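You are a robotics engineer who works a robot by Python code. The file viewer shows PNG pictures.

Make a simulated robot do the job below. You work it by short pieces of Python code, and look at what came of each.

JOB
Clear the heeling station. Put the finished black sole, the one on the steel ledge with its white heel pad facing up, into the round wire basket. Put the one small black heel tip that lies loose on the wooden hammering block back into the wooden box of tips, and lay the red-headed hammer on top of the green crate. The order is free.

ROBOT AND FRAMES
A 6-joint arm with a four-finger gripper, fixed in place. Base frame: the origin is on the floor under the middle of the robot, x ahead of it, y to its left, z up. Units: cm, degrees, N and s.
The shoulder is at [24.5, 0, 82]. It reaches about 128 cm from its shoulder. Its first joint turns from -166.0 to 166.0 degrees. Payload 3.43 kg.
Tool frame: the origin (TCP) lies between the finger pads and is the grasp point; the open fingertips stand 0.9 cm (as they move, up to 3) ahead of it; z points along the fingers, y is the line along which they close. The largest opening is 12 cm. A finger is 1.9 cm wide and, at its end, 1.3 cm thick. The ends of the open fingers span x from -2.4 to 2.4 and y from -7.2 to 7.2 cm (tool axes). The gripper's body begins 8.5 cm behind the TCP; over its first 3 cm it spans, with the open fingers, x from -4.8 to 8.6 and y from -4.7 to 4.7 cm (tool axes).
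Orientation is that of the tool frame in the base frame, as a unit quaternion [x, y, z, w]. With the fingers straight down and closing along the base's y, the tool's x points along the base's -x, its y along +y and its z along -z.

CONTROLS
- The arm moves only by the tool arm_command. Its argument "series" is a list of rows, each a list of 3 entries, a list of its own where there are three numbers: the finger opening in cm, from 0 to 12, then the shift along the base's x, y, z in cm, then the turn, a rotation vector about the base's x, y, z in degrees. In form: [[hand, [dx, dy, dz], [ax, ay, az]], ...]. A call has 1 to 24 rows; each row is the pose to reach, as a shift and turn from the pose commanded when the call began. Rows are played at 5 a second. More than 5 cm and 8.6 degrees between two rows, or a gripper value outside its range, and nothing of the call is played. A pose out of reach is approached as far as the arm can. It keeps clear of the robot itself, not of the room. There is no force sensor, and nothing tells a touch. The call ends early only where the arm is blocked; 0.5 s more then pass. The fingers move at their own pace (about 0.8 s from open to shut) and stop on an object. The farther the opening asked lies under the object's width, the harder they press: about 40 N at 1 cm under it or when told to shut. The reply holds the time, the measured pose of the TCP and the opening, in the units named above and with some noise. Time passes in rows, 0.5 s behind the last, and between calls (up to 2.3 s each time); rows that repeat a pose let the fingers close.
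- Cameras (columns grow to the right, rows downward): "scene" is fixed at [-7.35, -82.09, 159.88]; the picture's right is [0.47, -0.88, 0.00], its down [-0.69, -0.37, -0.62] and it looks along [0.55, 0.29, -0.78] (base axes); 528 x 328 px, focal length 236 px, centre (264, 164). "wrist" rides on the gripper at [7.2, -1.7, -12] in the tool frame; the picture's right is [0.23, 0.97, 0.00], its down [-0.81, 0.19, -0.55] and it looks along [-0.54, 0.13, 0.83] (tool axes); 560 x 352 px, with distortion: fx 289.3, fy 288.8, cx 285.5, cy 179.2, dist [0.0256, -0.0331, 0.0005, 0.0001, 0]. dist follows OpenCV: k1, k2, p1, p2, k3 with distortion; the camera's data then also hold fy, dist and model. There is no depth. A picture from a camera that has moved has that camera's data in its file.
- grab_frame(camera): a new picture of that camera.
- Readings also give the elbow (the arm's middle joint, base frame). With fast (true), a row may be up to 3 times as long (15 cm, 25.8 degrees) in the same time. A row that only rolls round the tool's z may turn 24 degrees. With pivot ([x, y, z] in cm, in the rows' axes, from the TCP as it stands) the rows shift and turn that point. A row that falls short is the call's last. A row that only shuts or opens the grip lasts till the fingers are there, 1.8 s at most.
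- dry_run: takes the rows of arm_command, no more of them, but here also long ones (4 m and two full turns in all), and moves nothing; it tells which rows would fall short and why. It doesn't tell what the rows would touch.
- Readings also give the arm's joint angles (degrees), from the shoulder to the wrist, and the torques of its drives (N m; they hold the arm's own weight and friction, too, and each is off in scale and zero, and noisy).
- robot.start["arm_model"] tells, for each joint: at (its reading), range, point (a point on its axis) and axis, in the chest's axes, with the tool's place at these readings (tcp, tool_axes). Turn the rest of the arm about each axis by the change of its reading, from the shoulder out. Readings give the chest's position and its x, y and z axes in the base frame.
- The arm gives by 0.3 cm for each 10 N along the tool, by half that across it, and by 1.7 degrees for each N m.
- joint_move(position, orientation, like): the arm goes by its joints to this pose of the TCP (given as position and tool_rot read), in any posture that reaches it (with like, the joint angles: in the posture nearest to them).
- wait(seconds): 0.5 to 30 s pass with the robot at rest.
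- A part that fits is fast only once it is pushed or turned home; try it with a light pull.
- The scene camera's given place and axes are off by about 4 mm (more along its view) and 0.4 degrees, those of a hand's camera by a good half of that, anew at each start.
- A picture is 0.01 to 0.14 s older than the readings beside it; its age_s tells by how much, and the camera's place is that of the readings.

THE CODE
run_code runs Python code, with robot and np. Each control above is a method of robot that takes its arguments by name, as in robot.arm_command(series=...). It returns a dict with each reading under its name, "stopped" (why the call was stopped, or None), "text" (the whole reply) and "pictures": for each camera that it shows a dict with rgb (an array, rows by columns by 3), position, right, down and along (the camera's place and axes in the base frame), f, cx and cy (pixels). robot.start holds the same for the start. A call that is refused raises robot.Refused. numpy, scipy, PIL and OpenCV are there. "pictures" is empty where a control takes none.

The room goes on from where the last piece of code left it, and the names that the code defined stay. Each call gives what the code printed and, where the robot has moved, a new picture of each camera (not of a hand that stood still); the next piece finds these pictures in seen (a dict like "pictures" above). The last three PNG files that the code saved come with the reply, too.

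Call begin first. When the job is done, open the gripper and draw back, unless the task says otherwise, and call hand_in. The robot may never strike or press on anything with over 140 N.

Request:
begin()

```text
The code runs in /workdir/runs/start0.
time: 0.0
position: [30.65, -28.38, 107.75]
tool_rot: [0.0, 1.0, -0.002, -0.001]
width: 11.98
joint angles: [81.0, -29.9, 0.0, 80.5, 0.6, 89.7, -81.0]
joint torques: [0.31, -0.1, 0.5, -14.33, 0.1, 0.14, 0.07]
elbow: [20.51, 24.66, 125.08]
chest position: [25.61, 0.09, 81.69]
chest axes: [[0.9999, 0.0002, -0.0132], [-0.0002, 1.0, 0.0], [0.0132, 0.0, 0.9999]]
at 0 s; pictures: scene, wrist
```

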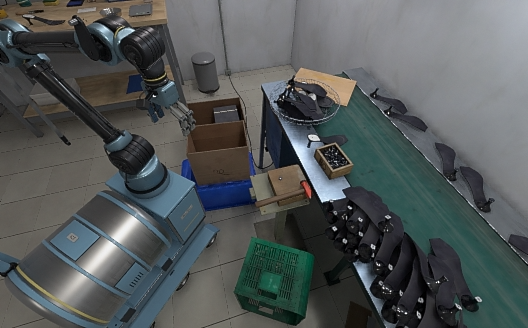

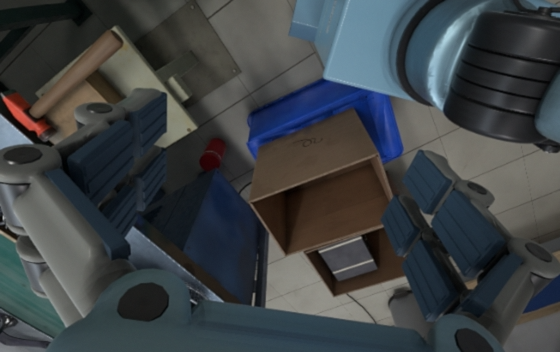

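```python
import numpy as np, cv2
from PIL import Image
print(robot.start.keys())
print(robot.start['arm_model'])
for k,p in robot.start['pictures'].items():
    print(k,{a:(b if a!='rgb' else b.shape) for a,b in p.items()})
s=robot.start['pictures']['scene']['rgb']
Image.fromarray(s).resize((1584,984),Image.LANCZOS).save('s.png')
Image.fromarray(s[50:260,220:400]).resize((1080,1260),Image.BICUBIC).save('s2.png')
print(robot.start['text'])
```

```text
dict_keys(['stopped', 'text', 'time', 'position', 'tool_rot', 'width', 'joint angles', 'joint torques', 'elbow', 'chest position', 'chest axes', 'pictures', 'arm_model'])
{'at': [81.0, -29.94, 0.0, 80.46, 0.58, 89.73, -80.98], 'range': [[-164.0, 164.0], [-52.0, 84.0], [0.0, 0.0], [28.0, 167.0], [-164.0, 164.0], [-115.0, 115.0], [-172.0, 172.0]], 'point': [[-0.87, 0.0, -15.66], [-1.09, 0.0, 0.34], [-2.42, 7.37, 13.27], [-5.54, 24.56, 43.46], [1.17, -18.47, 50.87], [2.73, -28.35, 50.89], [2.89, -28.37, 44.39]], 'axis': [[0.0132, 0.0, -0.9999], [0.0, 0.0, 0.0], [0.0, 0.0, 0.0], [0.0, 0.0, 0.0], [0.1563, -0.9877, 0.002], [0.9874, 0.1563, 0.0231], [0.0239, -0.003, -0.9997]], 'slides': [False, False, False, False, False, False, False], 'tcp': [3.31, -28.42, 26.59], 'tool_axes': [[-0.9997, 0.0005, -0.0239], [0.0006, 1.0, -0.003], [0.0239, -0.003, -0.9997]]}
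scene {'position': array([ -7.35, -82.09, 159.88]), 'right': array([ 0.4704, -0.8825,  0.    ]), 'down': array([-0.689 , -0.3672, -0.6249]), 'along': array([ 0.5514,  0.2939, -0.7807]), 'f': 236.3, 'cx': 264.0, 'cy': 164.0, 'age_s': 0.126, 'rgb': (328, 528, 3)}
wrist {'position': array([ 23.4 , -30.  , 119.91]), 'right': array([-0.2297,  0.9732, -0.0026]), 'down': array([0.813 , 0.1933, 0.5493]), 'along': array([ 0.5351,  0.1242, -0.8357]), 'f': 289.3, 'cx': 285.5, 'cy': 179.2, 'fy': 288.8, 'dist': array([ 0.0256, -0.0331,  0.0005,  0.0001,  0.    ]), 'model': 'radial', 'age_s': 0.113, 'rgb': (352, 560, 3)}
time: 0.0
position: [30.65, -28.38, 107.75]
tool_rot: [0.0, 1.0, -0.002, -0.001]
width: 11.98
joint angles: [81.0, -29.9, 0.0, 80.5, 0.6, 89.7, -81.0]
joint torques: [0.31, -0.1, 0.5, -14.33, 0.1, 0.14, 0.07]
elbow: [20.51, 24.66, 125.08]
chest position: [25.61, 0.09, 81.69]
chest axes: [[0.9999, 0.0002, -0.0132], [-0.0002, 1.0, 0.0], [0.0132, 0.0, 0.9999]]
at 0 s; pictures: s.png, s2.png
```

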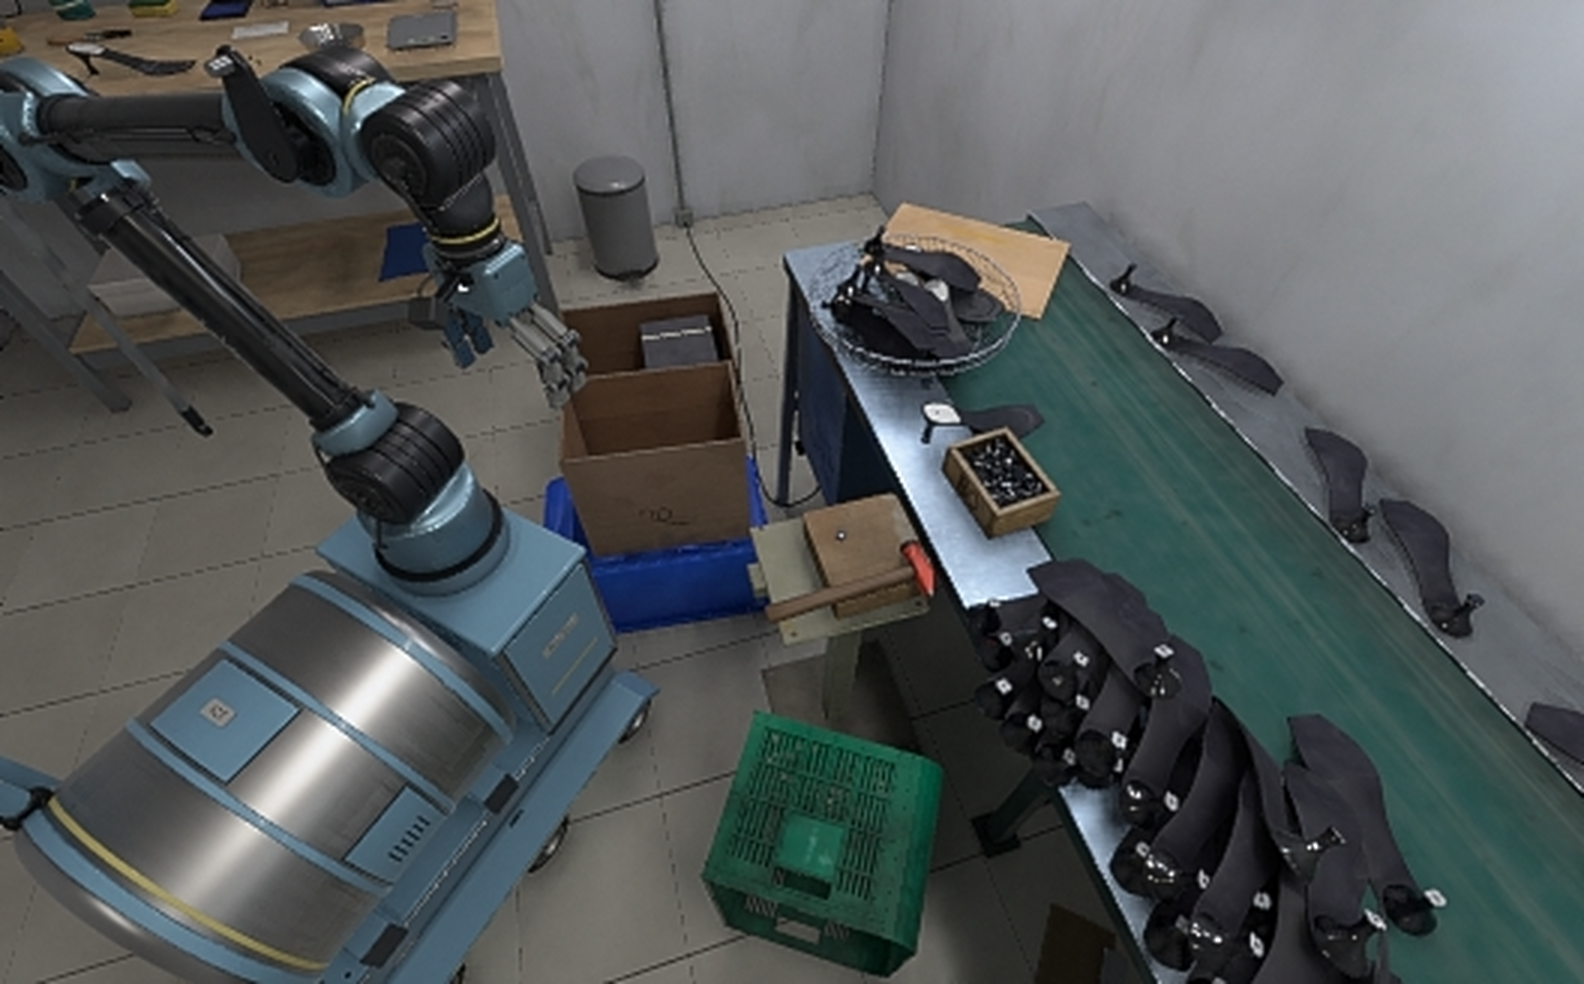

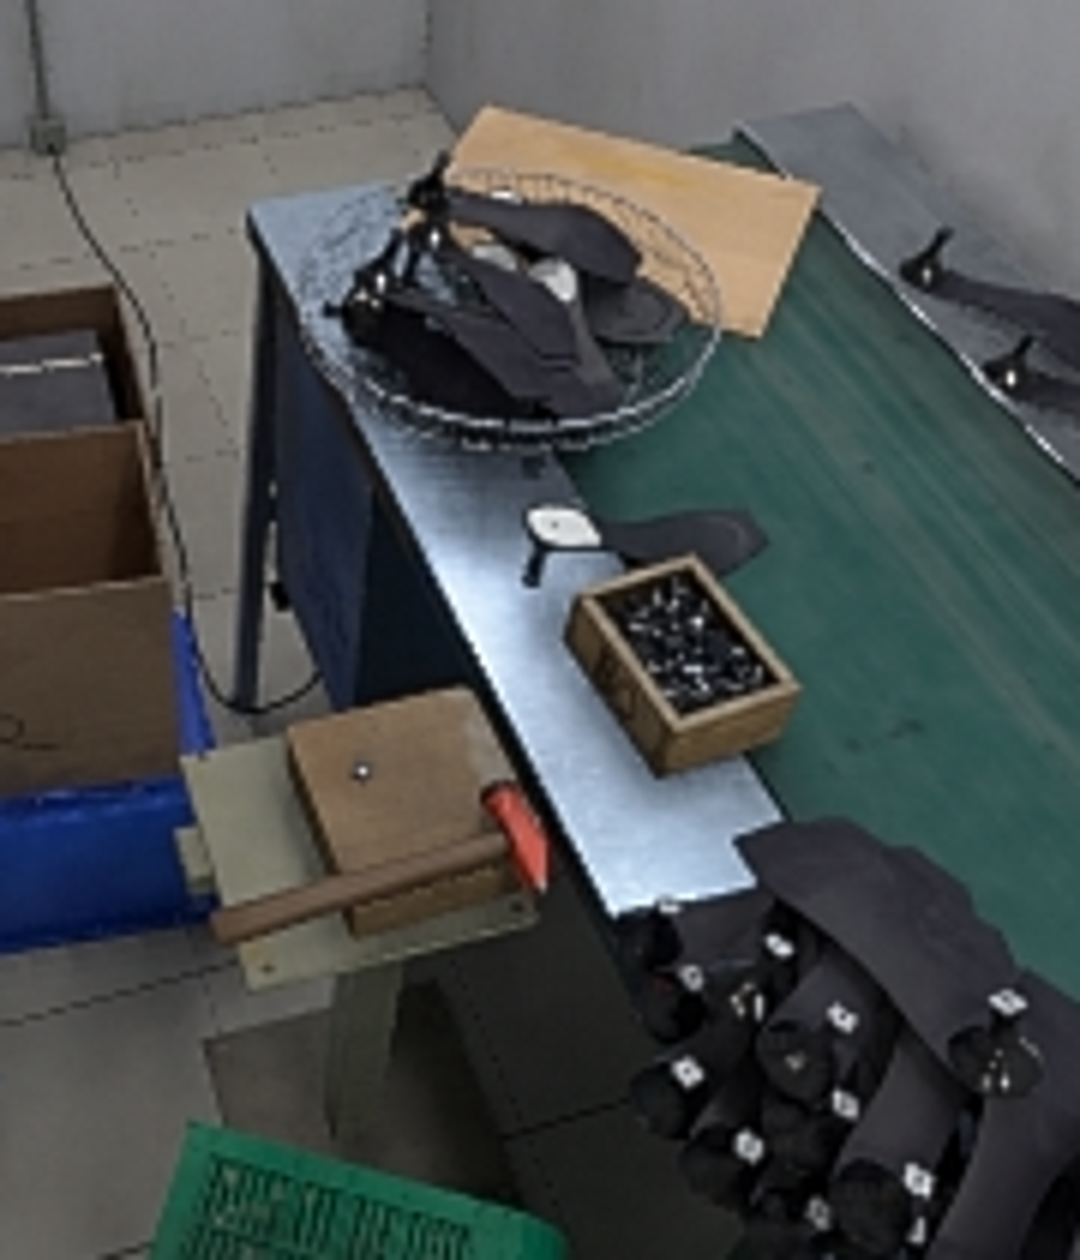

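```python
from scipy.spatial.transform import Rotation as Rot
from scipy.spatial.transform import Slerp
np.set_printoptions(precision=2,suppress=True)
def ray(p,u,v):
    if 'dist' in p and p.get('dist') is not None:
        K=np.array([[p['f'],0,p['cx']],[0,p.get('fy',p['f']),p['cy']],[0,0,1.]])
        x,y=cv2.undistortPoints(np.array([[[u,v]]],float),K,np.array(p['dist'],float))[0,0]
    else:
        x=(u-p['cx'])/p['f'];y=(v-p['cy'])/p['f']
    d=np.array(p['along'])+x*np.array(p['right'])+y*np.array(p['down'])
    return np.array(p['position'],float),d/np.linalg.norm(d)
def atz(p,u,v,z):
    o,d=ray(p,u,v); return o+d*(z-o[2])/d[2]
def tri(*obs):
    A=np.zeros((3,3));b=np.zeros(3);L=[]
    for p,u,v in obs:
        o,d=ray(p,u,v);M=np.eye(3)-np.outer(d,d);A+=M;b+=M@o;L.append((o,M))
    X=np.linalg.solve(A,b)
    return X,np.array([np.linalg.norm(M@(X-o)) for o,M in L])
def proj(p,X):
    X=np.atleast_2d(np.array(X,float))-p['position']
    c=np.stack([X@p['right'],X@p['down'],X@p['along']],1)
    x=c[:,0]/c[:,2];y=c[:,1]/c[:,2]
    if p.get('dist') is not None:
        k1,k2,p1,p2,k3=p['dist'];r2=x*x+y*y;s=1+k1*r2+k2*r2*r2+k3*r2**3
        x,y=x*s+2*p1*x*y+p2*(r2+2*x*x),y*s+p1*(r2+2*y*y)+2*p2*x*y
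    return np.stack([p['f']*x+p['cx'],p.get('fy',p['f'])*y+p['cy']],1)
def crop(p,name,box=None,sc=3,gam=1.0,grid=0,pts=None):
    im=p['rgb'] if isinstance(p,dict) else p
    if box is None: box=(0,0,im.shape[1],im.shape[0])
    x0,y0,x1,y1=box
    a=im[y0:y1,x0:x1].astype(float)/255
    a=(np.clip(a,0,1)**gam*255).astype(np.uint8)
    a=cv2.resize(a,None,fx=sc,fy=sc,interpolation=cv2.INTER_CUBIC)
    if grid:
        for x in range((x0//grid+1)*grid,x1,grid):
            X=int((x-x0+.5)*sc);cv2.line(a,(X,0),(X,10),(255,255,0),1);cv2.putText(a,str(x),(X-12,22),0,.4,(255,255,0),1)
        for y in range((y0//grid+1)*grid,y1,grid):
            Y=int((y-y0+.5)*sc);cv2.line(a,(0,Y),(10,Y),(255,255,0),1);cv2.putText(a,str(y),(12,Y+4),0,.4,(255,255,0),1)
    if pts is not None:
        for u,v in pts:
            cv2.circle(a,(int((u-x0+.5)*sc),int((v-y0+.5)*sc)),3,(0,255,255),1)
    Image.fromarray(a).save(name)
S0=robot.start['pictures']['scene'];W0=robot.start['pictures']['wrist']
print('hammer head',tri((S0,306,188),(W0,26,112)))
print('handle end',tri((S0,256.5,204),(W0,116,37)))
print('plate corner',tri((S0,250.5,176.5),(W0,196,126)))
print('plate corner2',tri((S0,261.5,214.5),(W0,119,26)))
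for z in (70,75,80): print(z,'sole',atz(S0,313,138,z),'box',atz(S0,334,157,z),'basket',atz(S0,305,103,z))
for z in (30,40,50): print(z,[atz(S0,u/3,v/3,z) for u,v in [(757,712),(943,765),(915,935),(705,870)]])
```

```text
hammer head (array([ 52.37, -71.47,  70.06]), array([0.33, 0.33]))
handle end (array([ 36.04, -55.24,  68.25]), array([0.01, 0.01]))
plate corner (array([ 51.46, -43.04,  62.09]), array([0.13, 0.13]))
plate corner2 (array([ 35.67, -57.89,  61.43]), array([0.03, 0.03]))
70 sole [ 84.15 -62.99  70.  ] box [ 76.51 -76.98  70.  ] basket [110.32 -47.91  70.  ]
75 sole [ 79.06 -64.05  75.  ] box [ 71.85 -77.26  75.  ] basket [103.77 -49.81  75.  ]
80 sole [ 73.97 -65.11  80.  ] box [ 67.18 -77.55  80.  ] basket [ 97.23 -51.71  80.  ]
30 [array([ 34.54, -52.3 ,  30.  ]), array([ 41.77, -86.6 ,  30.  ]), array([ 15.1 , -91.93,  30.  ]), array([  7.37, -58.02,  30.  ])]
40 [array([ 31.32, -54.6 ,  40.  ]), array([ 37.99, -86.26,  40.  ]), array([ 13.37, -91.17,  40.  ]), array([  6.24, -59.88,  40.  ])]
50 [array([ 28.09, -56.89,  50.  ]), array([ 34.21, -85.91,  50.  ]), array([ 11.64, -90.41,  50.  ]), array([  5.11, -61.73,  50.  ])]
at 0 s; pictures: none, as the robot has not moved
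```

```python
D0=Rot.from_matrix(np.diag([-1.,1,-1]))
def Rd(yaw=0,pitch=0,roll=0):
    # yaw about base z; pitch about tool y; roll about tool x
    return Rot.from_euler('z',yaw,degrees=True)*D0*Rot.from_euler('y',pitch,degrees=True)*Rot.from_euler('x',roll,degrees=True)
cmd={'p':np.array(robot.start['position'],float),'R':Rot.from_quat(robot.start['tool_rot']),'w':12.0}
last=robot.start
def rows_to(p,R,w,step=4.0,astep=7.0):
    dp=np.array(p,float)-cmd['p'];rv=(R*cmd['R'].inv()).as_rotvec(degrees=True)
    n=int(max(1,np.ceil(np.linalg.norm(dp)/step),np.ceil(np.linalg.norm(rv)/astep)))
    return dp,rv,n
def show(r):
    R=Rot.from_quat(r['tool_rot'])
    print('t',r['time'],'pos',np.array(r['position']),'err',np.array(r['position'])-cmd['p'],'aerr',(R*cmd['R'].inv()).as_rotvec(degrees=True),'w',r['width'],'stopped',r['stopped'])
    print('   q',r['joint angles'],'tau',r['joint torques'],'elbow',r['elbow'])
def go(p=None,R=None,w=None,step=4.0,astep=7.0,hold=0,quiet=False):
    global last
    p=cmd['p'].copy() if p is None else np.array(p,float)
    R=cmd['R'] if R is None else R
    w=cmd['w'] if w is None else w
    while True:
        dp,rv,n=rows_to(p,R,w,step,astep)
        m=min(n,24-hold)
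        ser=[[float(w),(dp*(i+1)/n).tolist(),(rv*(i+1)/n).tolist()] for i in range(m)]
        if m==n: ser+= [ser[-1]]*hold
        r=robot.arm_command(series=ser);last=r
        cmd['p']=cmd['p']+dp*m/n;cmd['R']=Rot.from_rotvec(rv*m/n,degrees=True)*cmd['R'];cmd['w']=w
        if r['stopped'] or np.linalg.norm(np.array(r['position'])-cmd['p'])>1.5:
            print('!!!',r['text']);show(r);raise RuntimeError('stopped')
        if m==n:break
    if not quiet: show(r)
    return r
def dry(p,R):
    dp=np.array(p,float)-cmd['p'];rv=(R*cmd['R'].inv()).as_rotvec(degrees=True)
    r=robot.dry_run(series=[[cmd['w'],dp.tolist(),rv.tolist()]]);print(r['text'])
def snap(cam='wrist'):
    r=robot.grab_frame(camera=cam);return r['pictures'][cam]
dry([46,-58,102],Rd(0))
r=go([46,-58,102],Rd(0))
print(r['text']);print(r['pictures'].keys())
W1=snap();crop(W1,'a.png',sc=3,gam=.8,grid=20)
```

```text
every row is in reach
t 3.0 pos [ 45.87 -58.06 102.1 ] err [-0.13 -0.06  0.1 ] aerr [-0.23  0.23  0.  ] w 11.98 stopped None
   q [71.3, 8.3, 0.0, 95.6, 0.5, 89.6, -71.2] tau [1.22, -16.23, 0.47, -15.05, 0.08, 0.15, 0.1] elbow [26.95, -6.82, 131.27]
time: 3.0
position: [45.87, -58.06, 102.1]
tool_rot: [0.0, 1.0, -0.002, -0.002]
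width: 11.98
joint angles: [71.3, 8.3, 0.0, 95.6, 0.5, 89.6, -71.2]
joint torques: [1.22, -16.23, 0.47, -15.05, 0.08, 0.15, 0.1]
elbow: [26.95, -6.82, 131.27]
joints allow a turn about the tool's z of: [240.0, -100.0]
chest position: [25.62, 0.08, 81.69]
chest axes: [[0.9999, 0.0002, -0.0132], [-0.0002, 1.0, 0.0001], [0.0132, 0.0, 0.9999]]
dict_keys([])
at 3 s; pictures: scene, wrist, a.png
```

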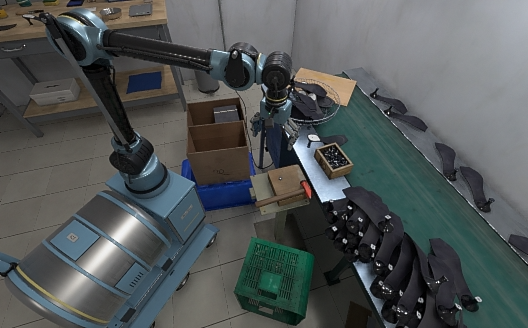

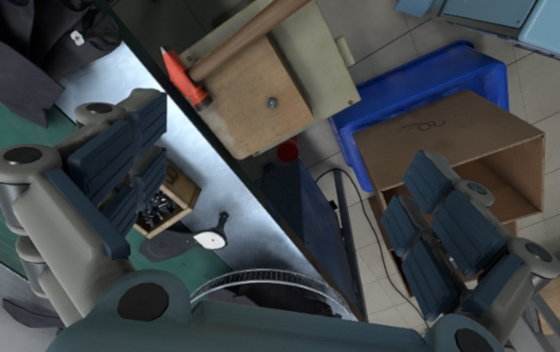

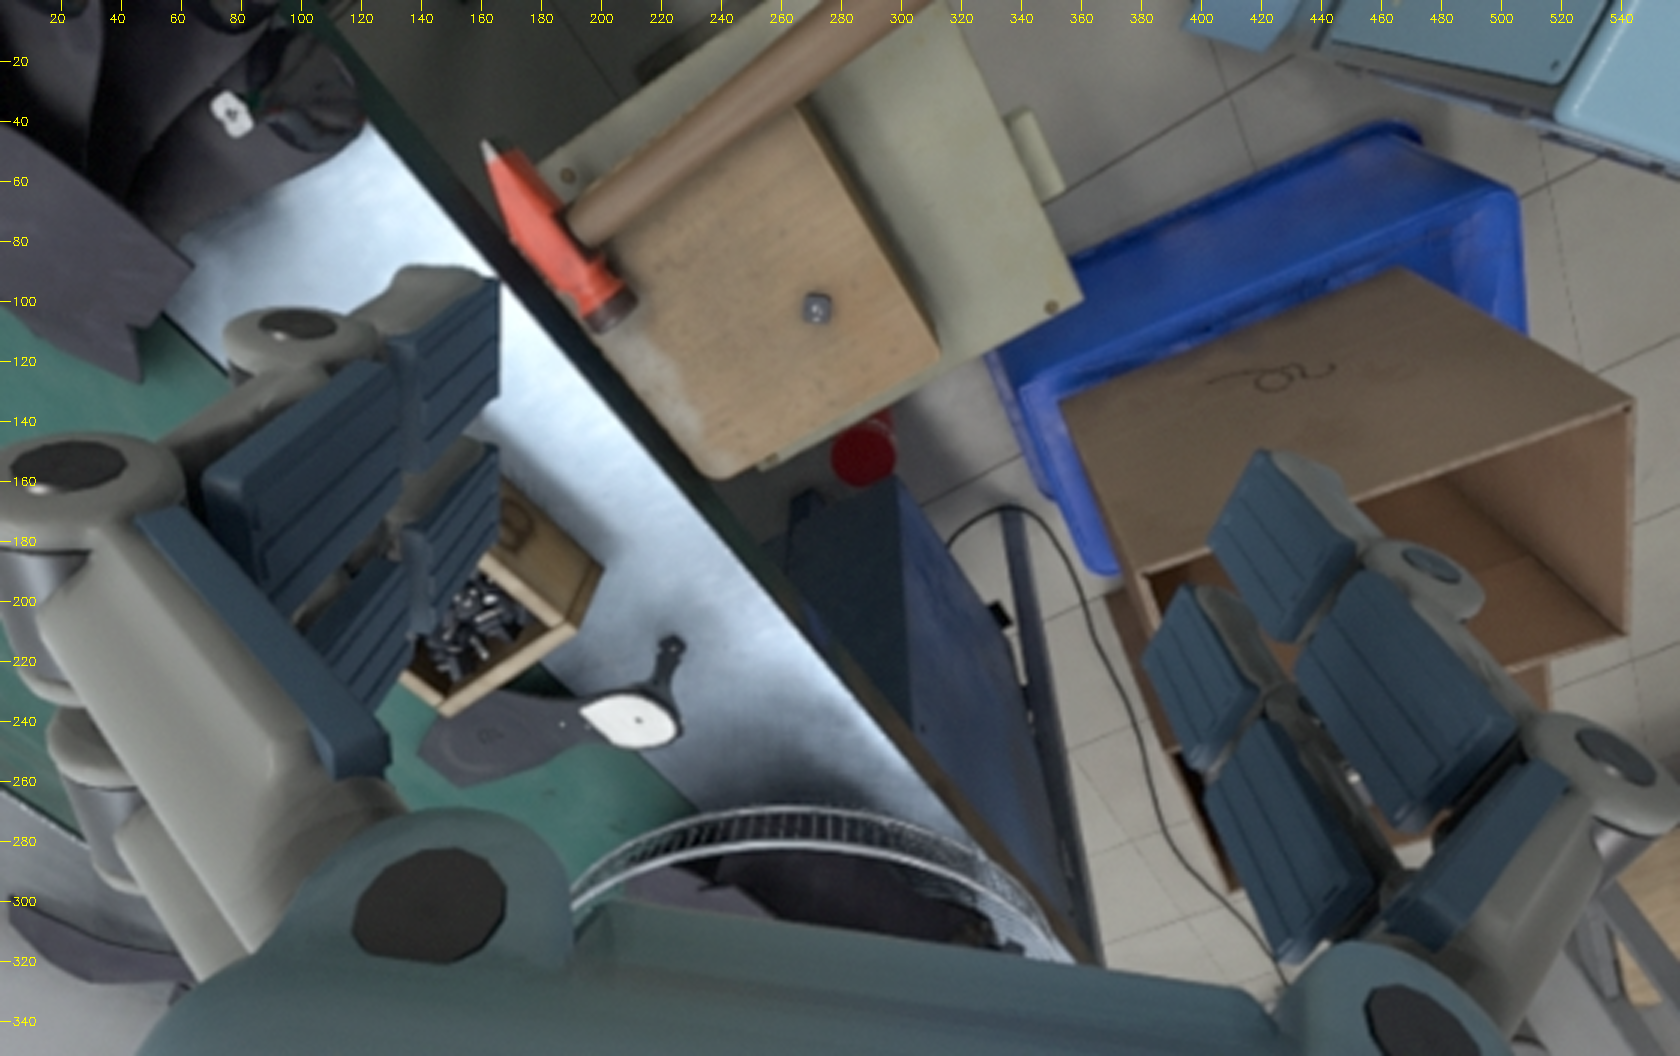

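```python
print('tip',tri((S0,280,178.2),(W1,272,102.5)))
print('pad',tri((S0,312.1,137),(W1,212.5,239.5)))
print('heel foot',tri((S0,308,147),(W1,224,214)))
go([62,-60,102],Rd(0))
W2=snap();crop(W2,'a.png',sc=3,gam=.8,grid=20)
go([74,-52,106],Rd(0))
W3=snap();crop(W3,'b.png',sc=3,gam=.8,grid=20)
```

```text
tip (array([ 54.24, -58.18,  67.07]), array([0.19, 0.19]))
pad (array([ 77.76, -63.78,  76.89]), array([0.13, 0.13]))
heel foot (array([ 77.43, -62.98,  69.77]), array([0.33, 0.33]))
t 4.5 pos [ 61.7  -60.01 102.05] err [-0.3  -0.01  0.05] aerr [ 0.11  0.34 -0.11] w 11.98 stopped None
   q [59.3, 18.4, 0.0, 92.7, 0.5, 89.8, -59.1] tau [0.98, -20.9, 0.24, -14.5, 0.15, 0.07, 0.12] elbow [32.23, -13.59, 129.24]
t 5.9 pos [ 73.95 -51.93 106.23] err [-0.05  0.07  0.23] aerr [ 0.    0.11 -0.11] w 11.98 stopped None
   q [47.5, 19.2, 0.0, 86.9, 0.5, 89.6, -47.4] tau [0.9, -21.2, 0.31, -14.86, 0.1, 0.03, 0.09] elbow [35.44, -12.04, 129.15]
at 6 s; pictures: scene, wrist, a.png, b.png
```

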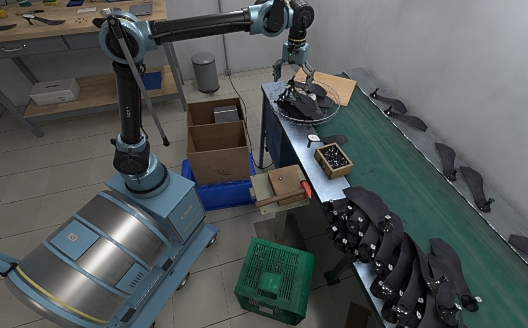

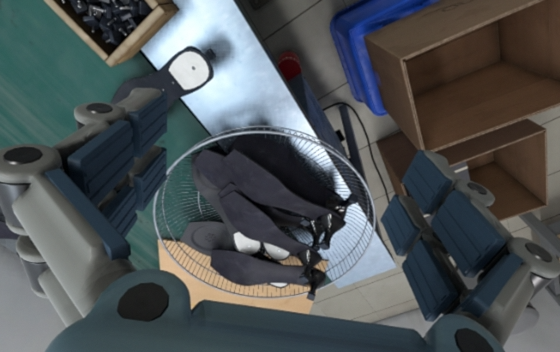

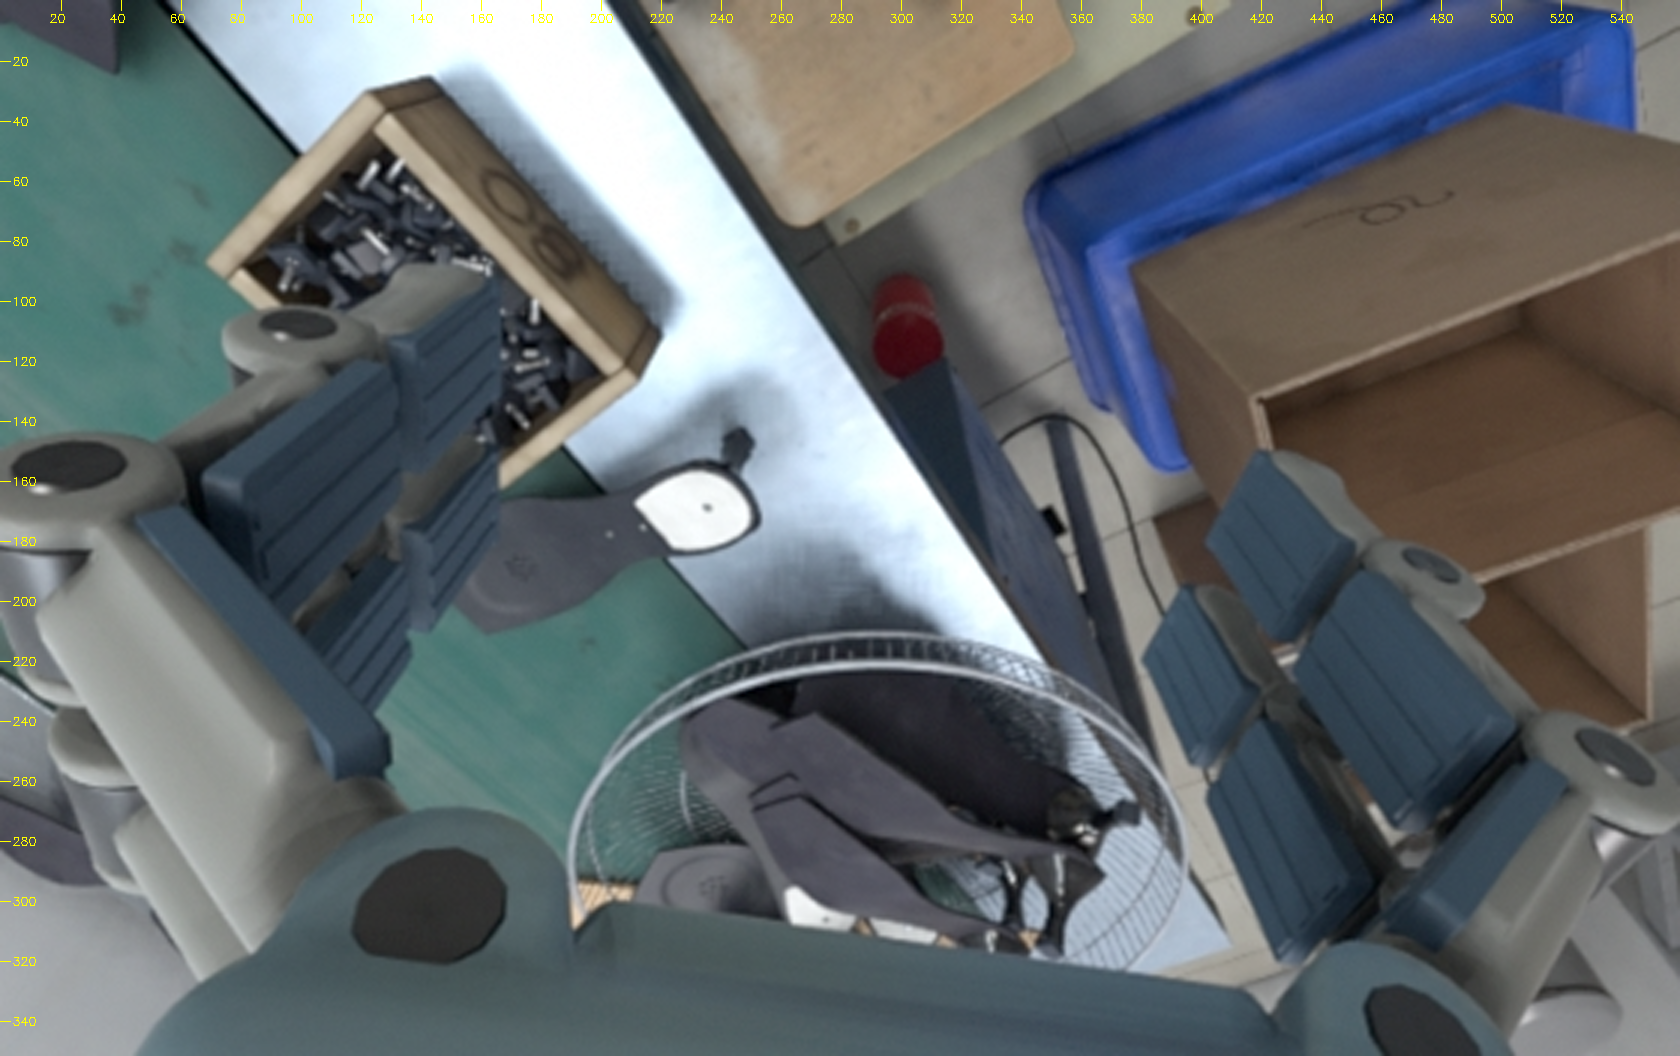

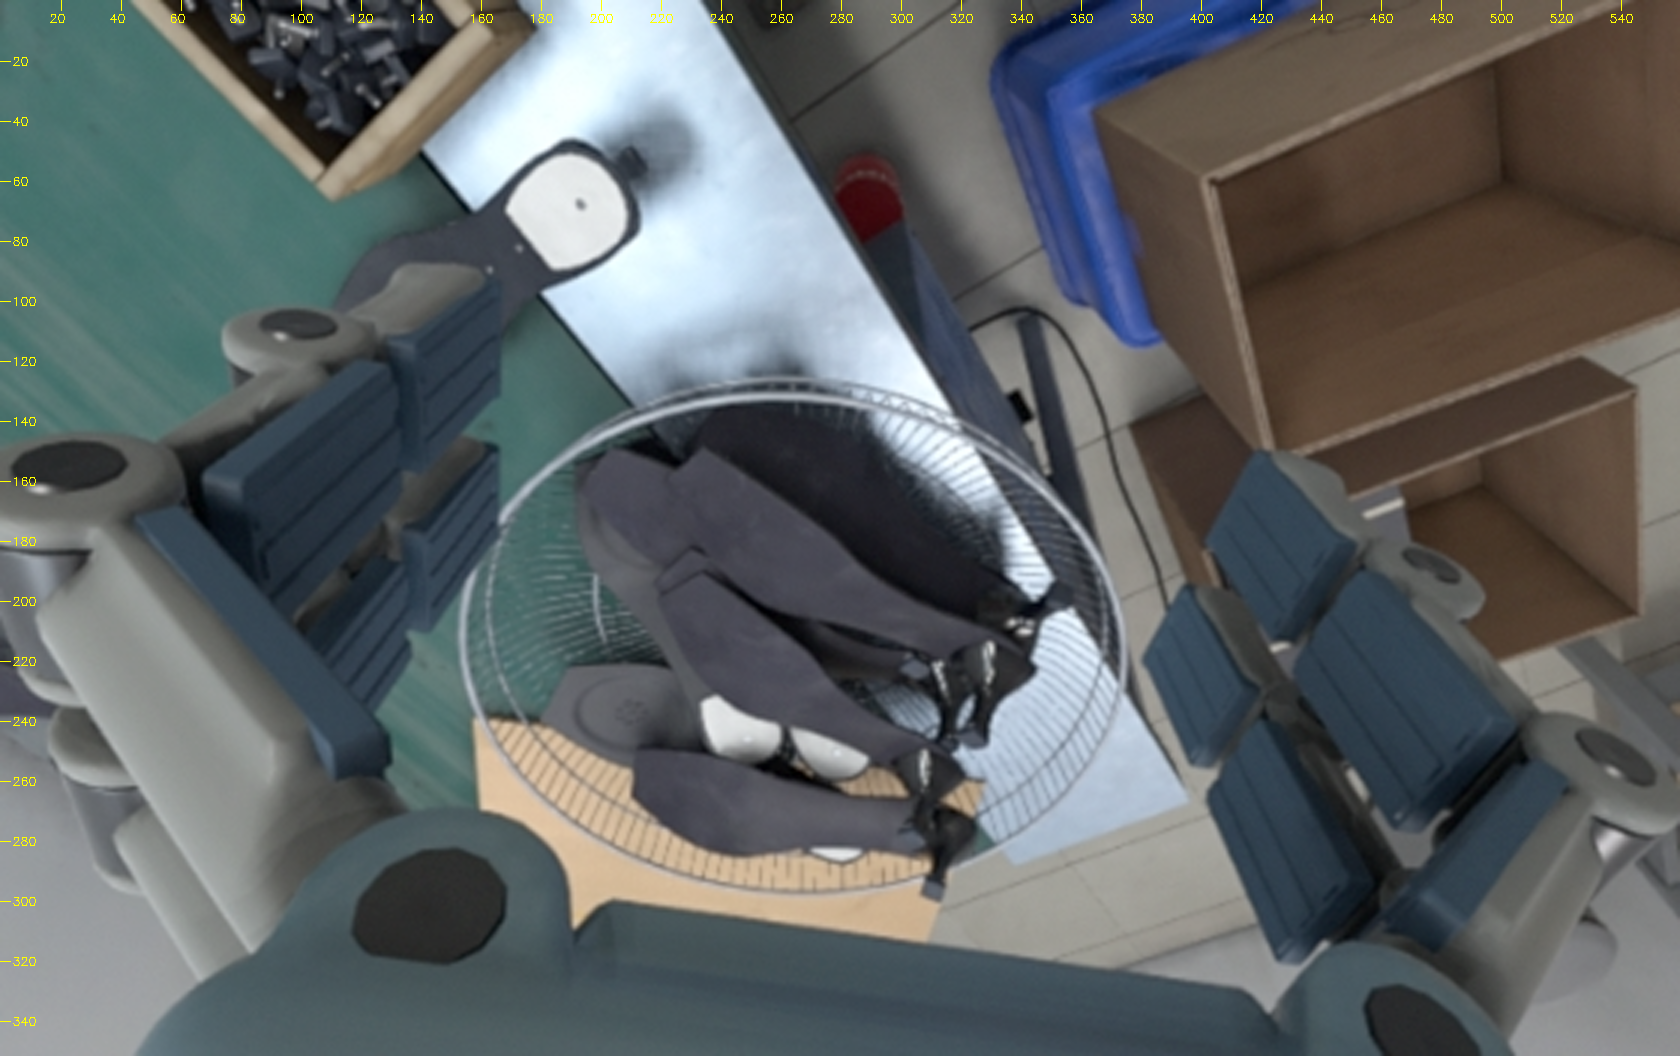

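```python
print('pad',tri((W1,212.3,239.5),(W2,235.2,168.7),(W3,193,67.5)))
print('rivet',tri((W1,186.7,240.7),(W2,202.7,177.5),(W3,162.7,89.3)))
print('heel foot',tri((W1,224,215),(W2,245.5,146),(W3,210,54)))
print('logo',tri((W1,163,245),(W2,173,189)))
print('box c1',tri((W1,191.5,209),(W2,212.5,125),(W3,168,12)))
print('box c2',tri((W1,149,238.5),(W3,110,66)))
go([84,-58,108],Rd(0))
W4=snap();crop(W4,'a.png',sc=3,gam=.8,grid=20)
go([70,-73,102],Rd(0))
W5=snap();crop(W5,'b.png',sc=3,gam=.8,grid=20)
```

```text
pad (array([ 78.6 , -63.88,  76.31]), array([0.02, 0.11, 0.1 ]))
rivet (array([ 84.01, -69.22,  72.59]), array([0.01, 0.1 , 0.11]))
heel foot (array([ 77.71, -63.02,  70.18]), array([0.06, 0.2 , 0.17]))
logo (array([ 90.58, -75.16,  68.91]), array([0.1, 0.1]))
box c1 (array([ 72.68, -67.88,  75.61]), array([0.25, 0.2 , 0.43]))
box c2 (array([ 80.92, -74.94,  76.3 ]), array([0.05, 0.05]))
t 7.0 pos [ 83.78 -57.93 108.02] err [-0.22  0.07  0.02] aerr [ 0.11  0.23 -0.11] w 11.98 stopped None
   q [45.2, 35.7, 0.0, 75.6, 0.5, 89.8, -45.0] tau [0.62, -28.03, 0.19, -14.95, 0.25, 0.13, 0.15] elbow [44.83, -20.71, 122.5]
t 8.8 pos [ 69.84 -72.96 101.92] err [-0.16  0.04 -0.08] aerr [ 0.11  0.   -0.11] w 11.98 stopped None
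   q [59.2, 39.0, 0.0, 81.5, 0.7, 89.7, -59.1] tau [0.67, -29.62, 0.4, -14.49, 0.05, -0.04, 0.12] elbow [40.39, -26.87, 120.55]
at 9 s; pictures: scene, wrist, a.png, b.png
```

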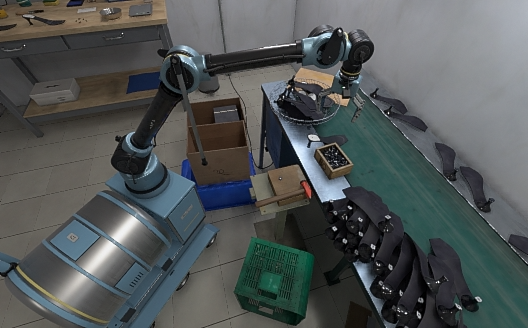

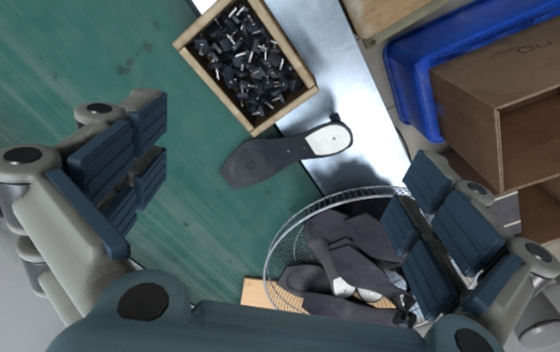

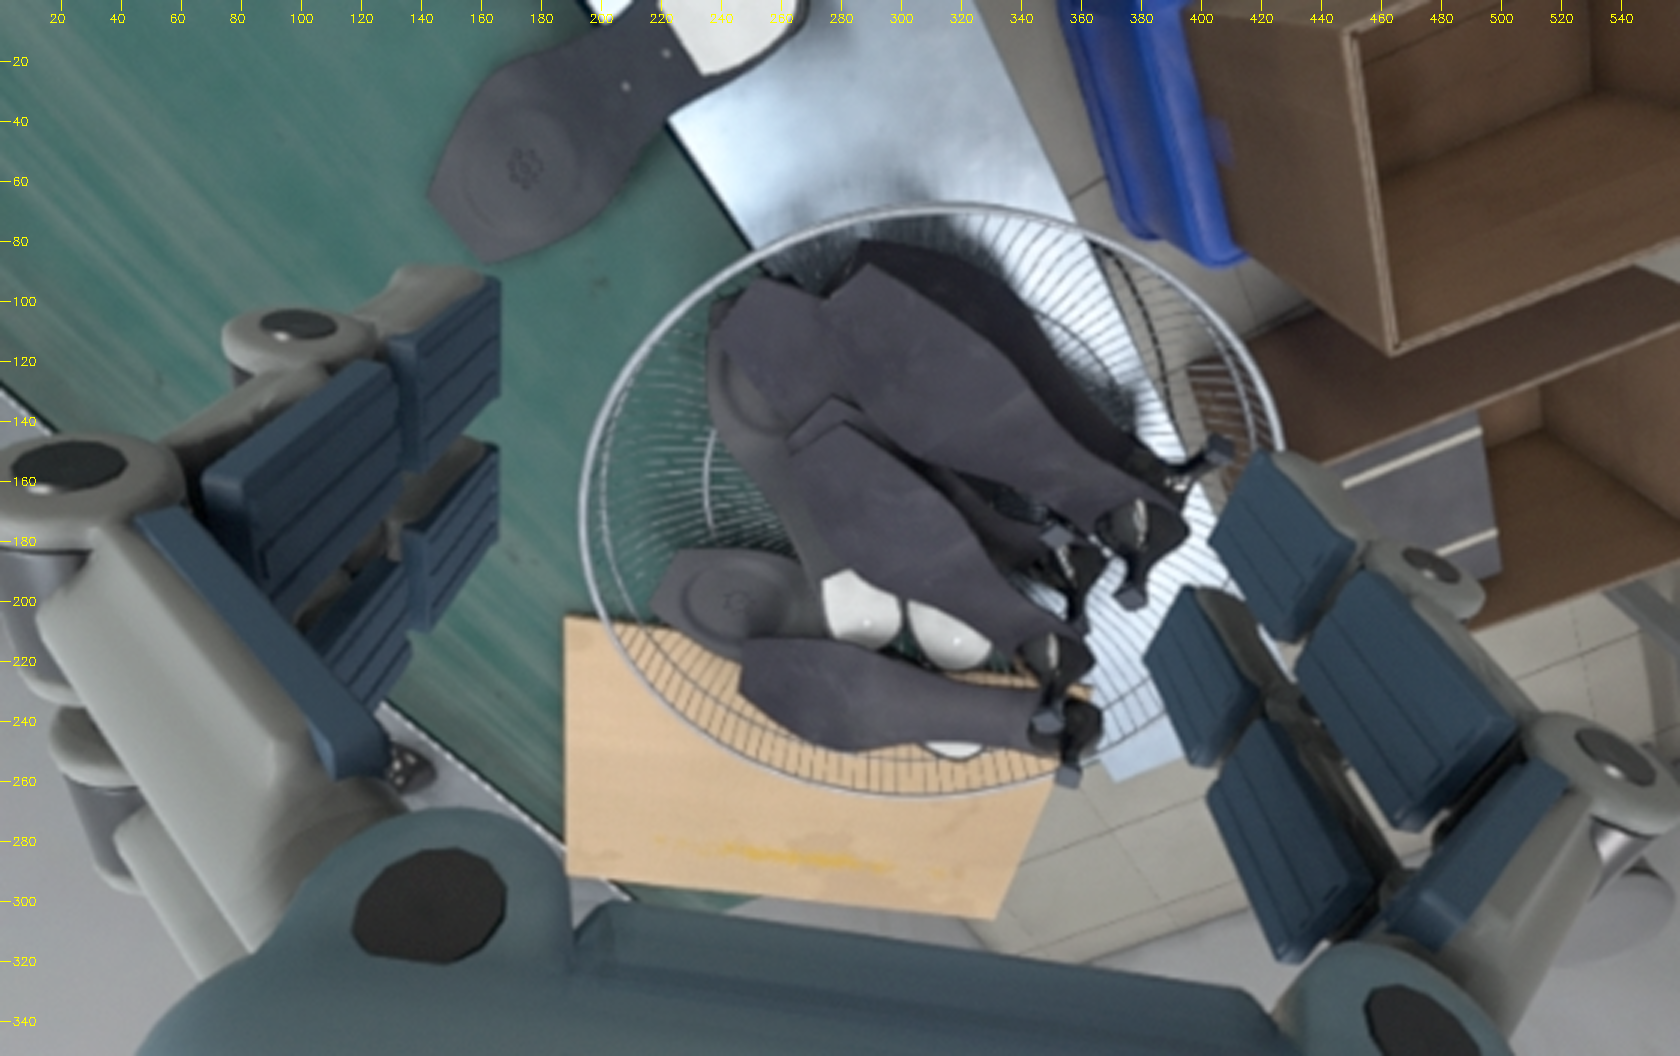

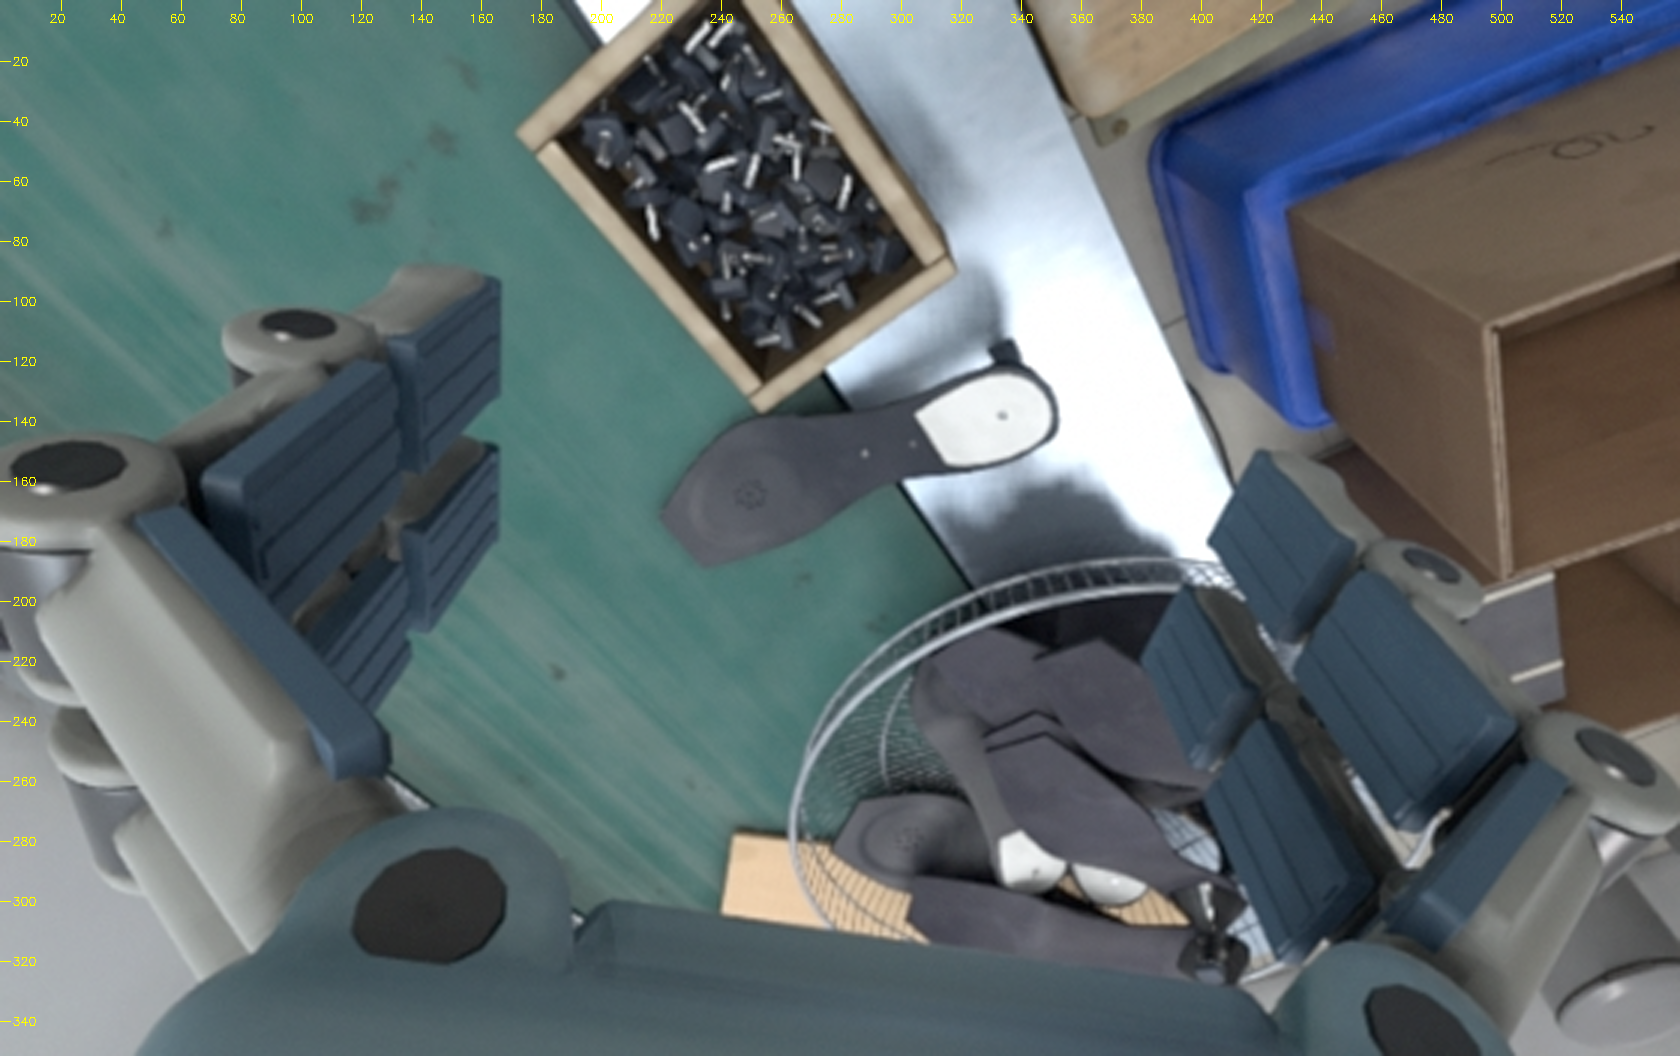

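```python
def T(n,*o):
    X,e=tri(*o);print(n,X,e);return X
T('pad',(W1,212.3,239.5),(W2,235.2,168.7),(W3,193,67.5),(W5,333.5,138))
T('rivet1',(W2,213.7,175.3),(W3,172.6,82),(W4,221.5,17.3),(W5,303.7,147.3))
T('rivet2',(W1,186.7,240.7),(W2,202.7,177.5),(W3,162.7,89.3),(W4,208,28.2),(W5,287.8,150.5))
T('logo',(W1,163,245),(W2,173,189),(W4,174.5,55.5),(W5,249.5,164.3))
T('toe a',(W4,141.5,65),(W5,219.5,171.5),(W1,138,250))
T('toe b',(W4,162,87),(W5,234,188),(W2,162,210.5))
T('padc a',(W2,211,167),(W3,167.7,69.5),(W5,304.3,137.5))
T('padc b',(W2,223,182.5),(W3,184,89.5),(W5,315,154.5),(W4,234,24))
T('box c1',(W2,212.5,125),(W5,318.5,89.5))
T('box c2',(W1,149,238.5),(W3,110,66),(W5,254,137))
T('box c3',(W2,68.5,88),(W5,171.5,44))
print('box c4',atz(W2,122,30,76))
T('hs toe1',(W3,233,149),(W4,289,87.5),(W5,366,212.5),(W2,270,237))
T('hs toe2',(W3,204,149.5),(W4,252,93),(W5,329,209),(W2,240,232))
T('hs toe3',(W3,234,190),(W4,281.5,140),(W5,348.5,244),(W2,266,265))
T('hs pad1',(W3,248.5,245.5),(W4,288.5,207),(W5,344,290))
T('hs pad2',(W3,278,255),(W4,318.5,213),(W5,370,292.5))
T('hs heel a',(W3,352,198),(W4,406,149),(W2,375,270))
T('hs heel b',(W3,324,245),(W4,376,199))
T('hs heel c',(W3,304,221),(W4,352,178))
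T('hs heel d',(W3,311,296),(W4,356,258))
T('hs toe5',(W3,211,250),(W4,246.5,213),(W5,303,292))
T('hs logo',(W3,209,237),(W4,245,200),(W5,301,279.5))
from scipy.optimize import least_squares
rim={0:(W3,[(154,210),(166,174),(200,147),(260,132),(320,147),(355,175),(374,218),(360,256),(330,281),(260,297),(200,284),(168,254)]),
1:(W4,[(194,170),(205,128),(250,85),(315,68),(370,82),(410,115),(426,145),(205,207),(240,246),(300,265),(350,258)]),
2:(W2,[(191,290),(203,256),(240,230),(290,221),(340,231),(380,257),(395,285)])}
def res(x):
    out=[]
    for p,pts in rim.values():
        for u,v in pts:
            o,d=ray(p,u,v);n=np.array([x[4],x[5],1]);c=np.array(x[:3]);X=o+d*((c-o)@n)/(d@n)
            out.append(np.linalg.norm(X-c)-x[3])
    return out
f=least_squares(res,[105,-50,80,18,0,0]);print(f.x,np.abs(f.fun).max())
```

```text
pad [ 78.56 -63.84  76.41] [0.08 0.12 0.09 0.1 ]
rivet1 [ 81.82 -67.18  74.58] [0.07 0.16 0.09 0.09]
rivet2 [ 83.88 -69.21  72.77] [0.05 0.08 0.15 0.13 0.06]
logo [ 89.48 -74.79  70.06] [0.18 0.18 0.08 0.06]
toe a [ 92.08 -79.87  70.18] [0.09 0.14 0.1 ]
toe b [ 94.89 -76.68  70.57] [0.11 0.07 0.04]
padc a [ 80.01 -67.64  75.11] [0.1  0.09 0.06]
padc b [ 82.19 -65.35  75.49] [0.2  0.24 0.08 0.11]
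box c1 [ 72.4  -67.91  76.41] [0.1 0.1]
box c2 [ 80.96 -74.91  76.35] [0.09 0.07 0.12]
box c3 [ 71.3  -86.39  76.55] [0.03 0.03]
box c4 [ 62.96 -79.45  76.  ]
hs toe1 [ 87.27 -56.51  80.83] [0.06 0.01 0.08 0.13]
hs toe2 [ 89.91 -61.19  78.15] [0.16 0.16 0.18 0.2 ]
hs toe3 [ 96.08 -55.57  78.81] [0.1  0.06 0.06 0.06]
hs pad1 [110.29 -51.01  77.16] [0.11 0.1  0.16]
hs pad2 [111.31 -44.72  76.53] [0.67 0.39 0.29]
hs heel a [ 93.29 -35.63  78.5 ] [0.1  0.06 0.05]
hs heel b [100.83 -38.85  83.1 ] [0.07 0.07]
hs heel c [100.6  -42.08  78.21] [0.04 0.04]
hs heel d [113.79 -37.54  83.93] [0.08 0.08]
hs toe5 [114.82 -58.43  75.71] [0.19 0.18 0.15]
hs logo [112.85 -59.29  74.14] [0.13 0.1  0.17]
[103.04 -49.14  79.97  19.15  -0.02  -0.01] 0.7417070006432667
at 9 s; pictures: none, as the robot has not moved
```

```python
G={}
for w in (8,5,3,1.5,0):
    r=go(w=w,hold=3,quiet=True);G[w]=(snap(),r);print(w,r['width'])
ims=[cv2.resize(G[w][0]['rgb'],None,fx=1.5,fy=1.5,interpolation=cv2.INTER_CUBIC) for w in (8,5,3,1.5)]
Image.fromarray(np.vstack([np.hstack(ims[:2]),np.hstack(ims[2:])])).save('a.png')
crop(G[0][0],'b.png',box=(160,80,420,352),sc=4,gam=.7,grid=20)
crop(snap('scene'),'c.png',box=(300,20,400,140),sc=8,gam=.8,grid=20)
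```

```text
8 7.94
5 4.98
3 2.95
1.5 1.48
0 0.0
at 15 s; pictures: scene, wrist, a.png, b.png, c.png
```

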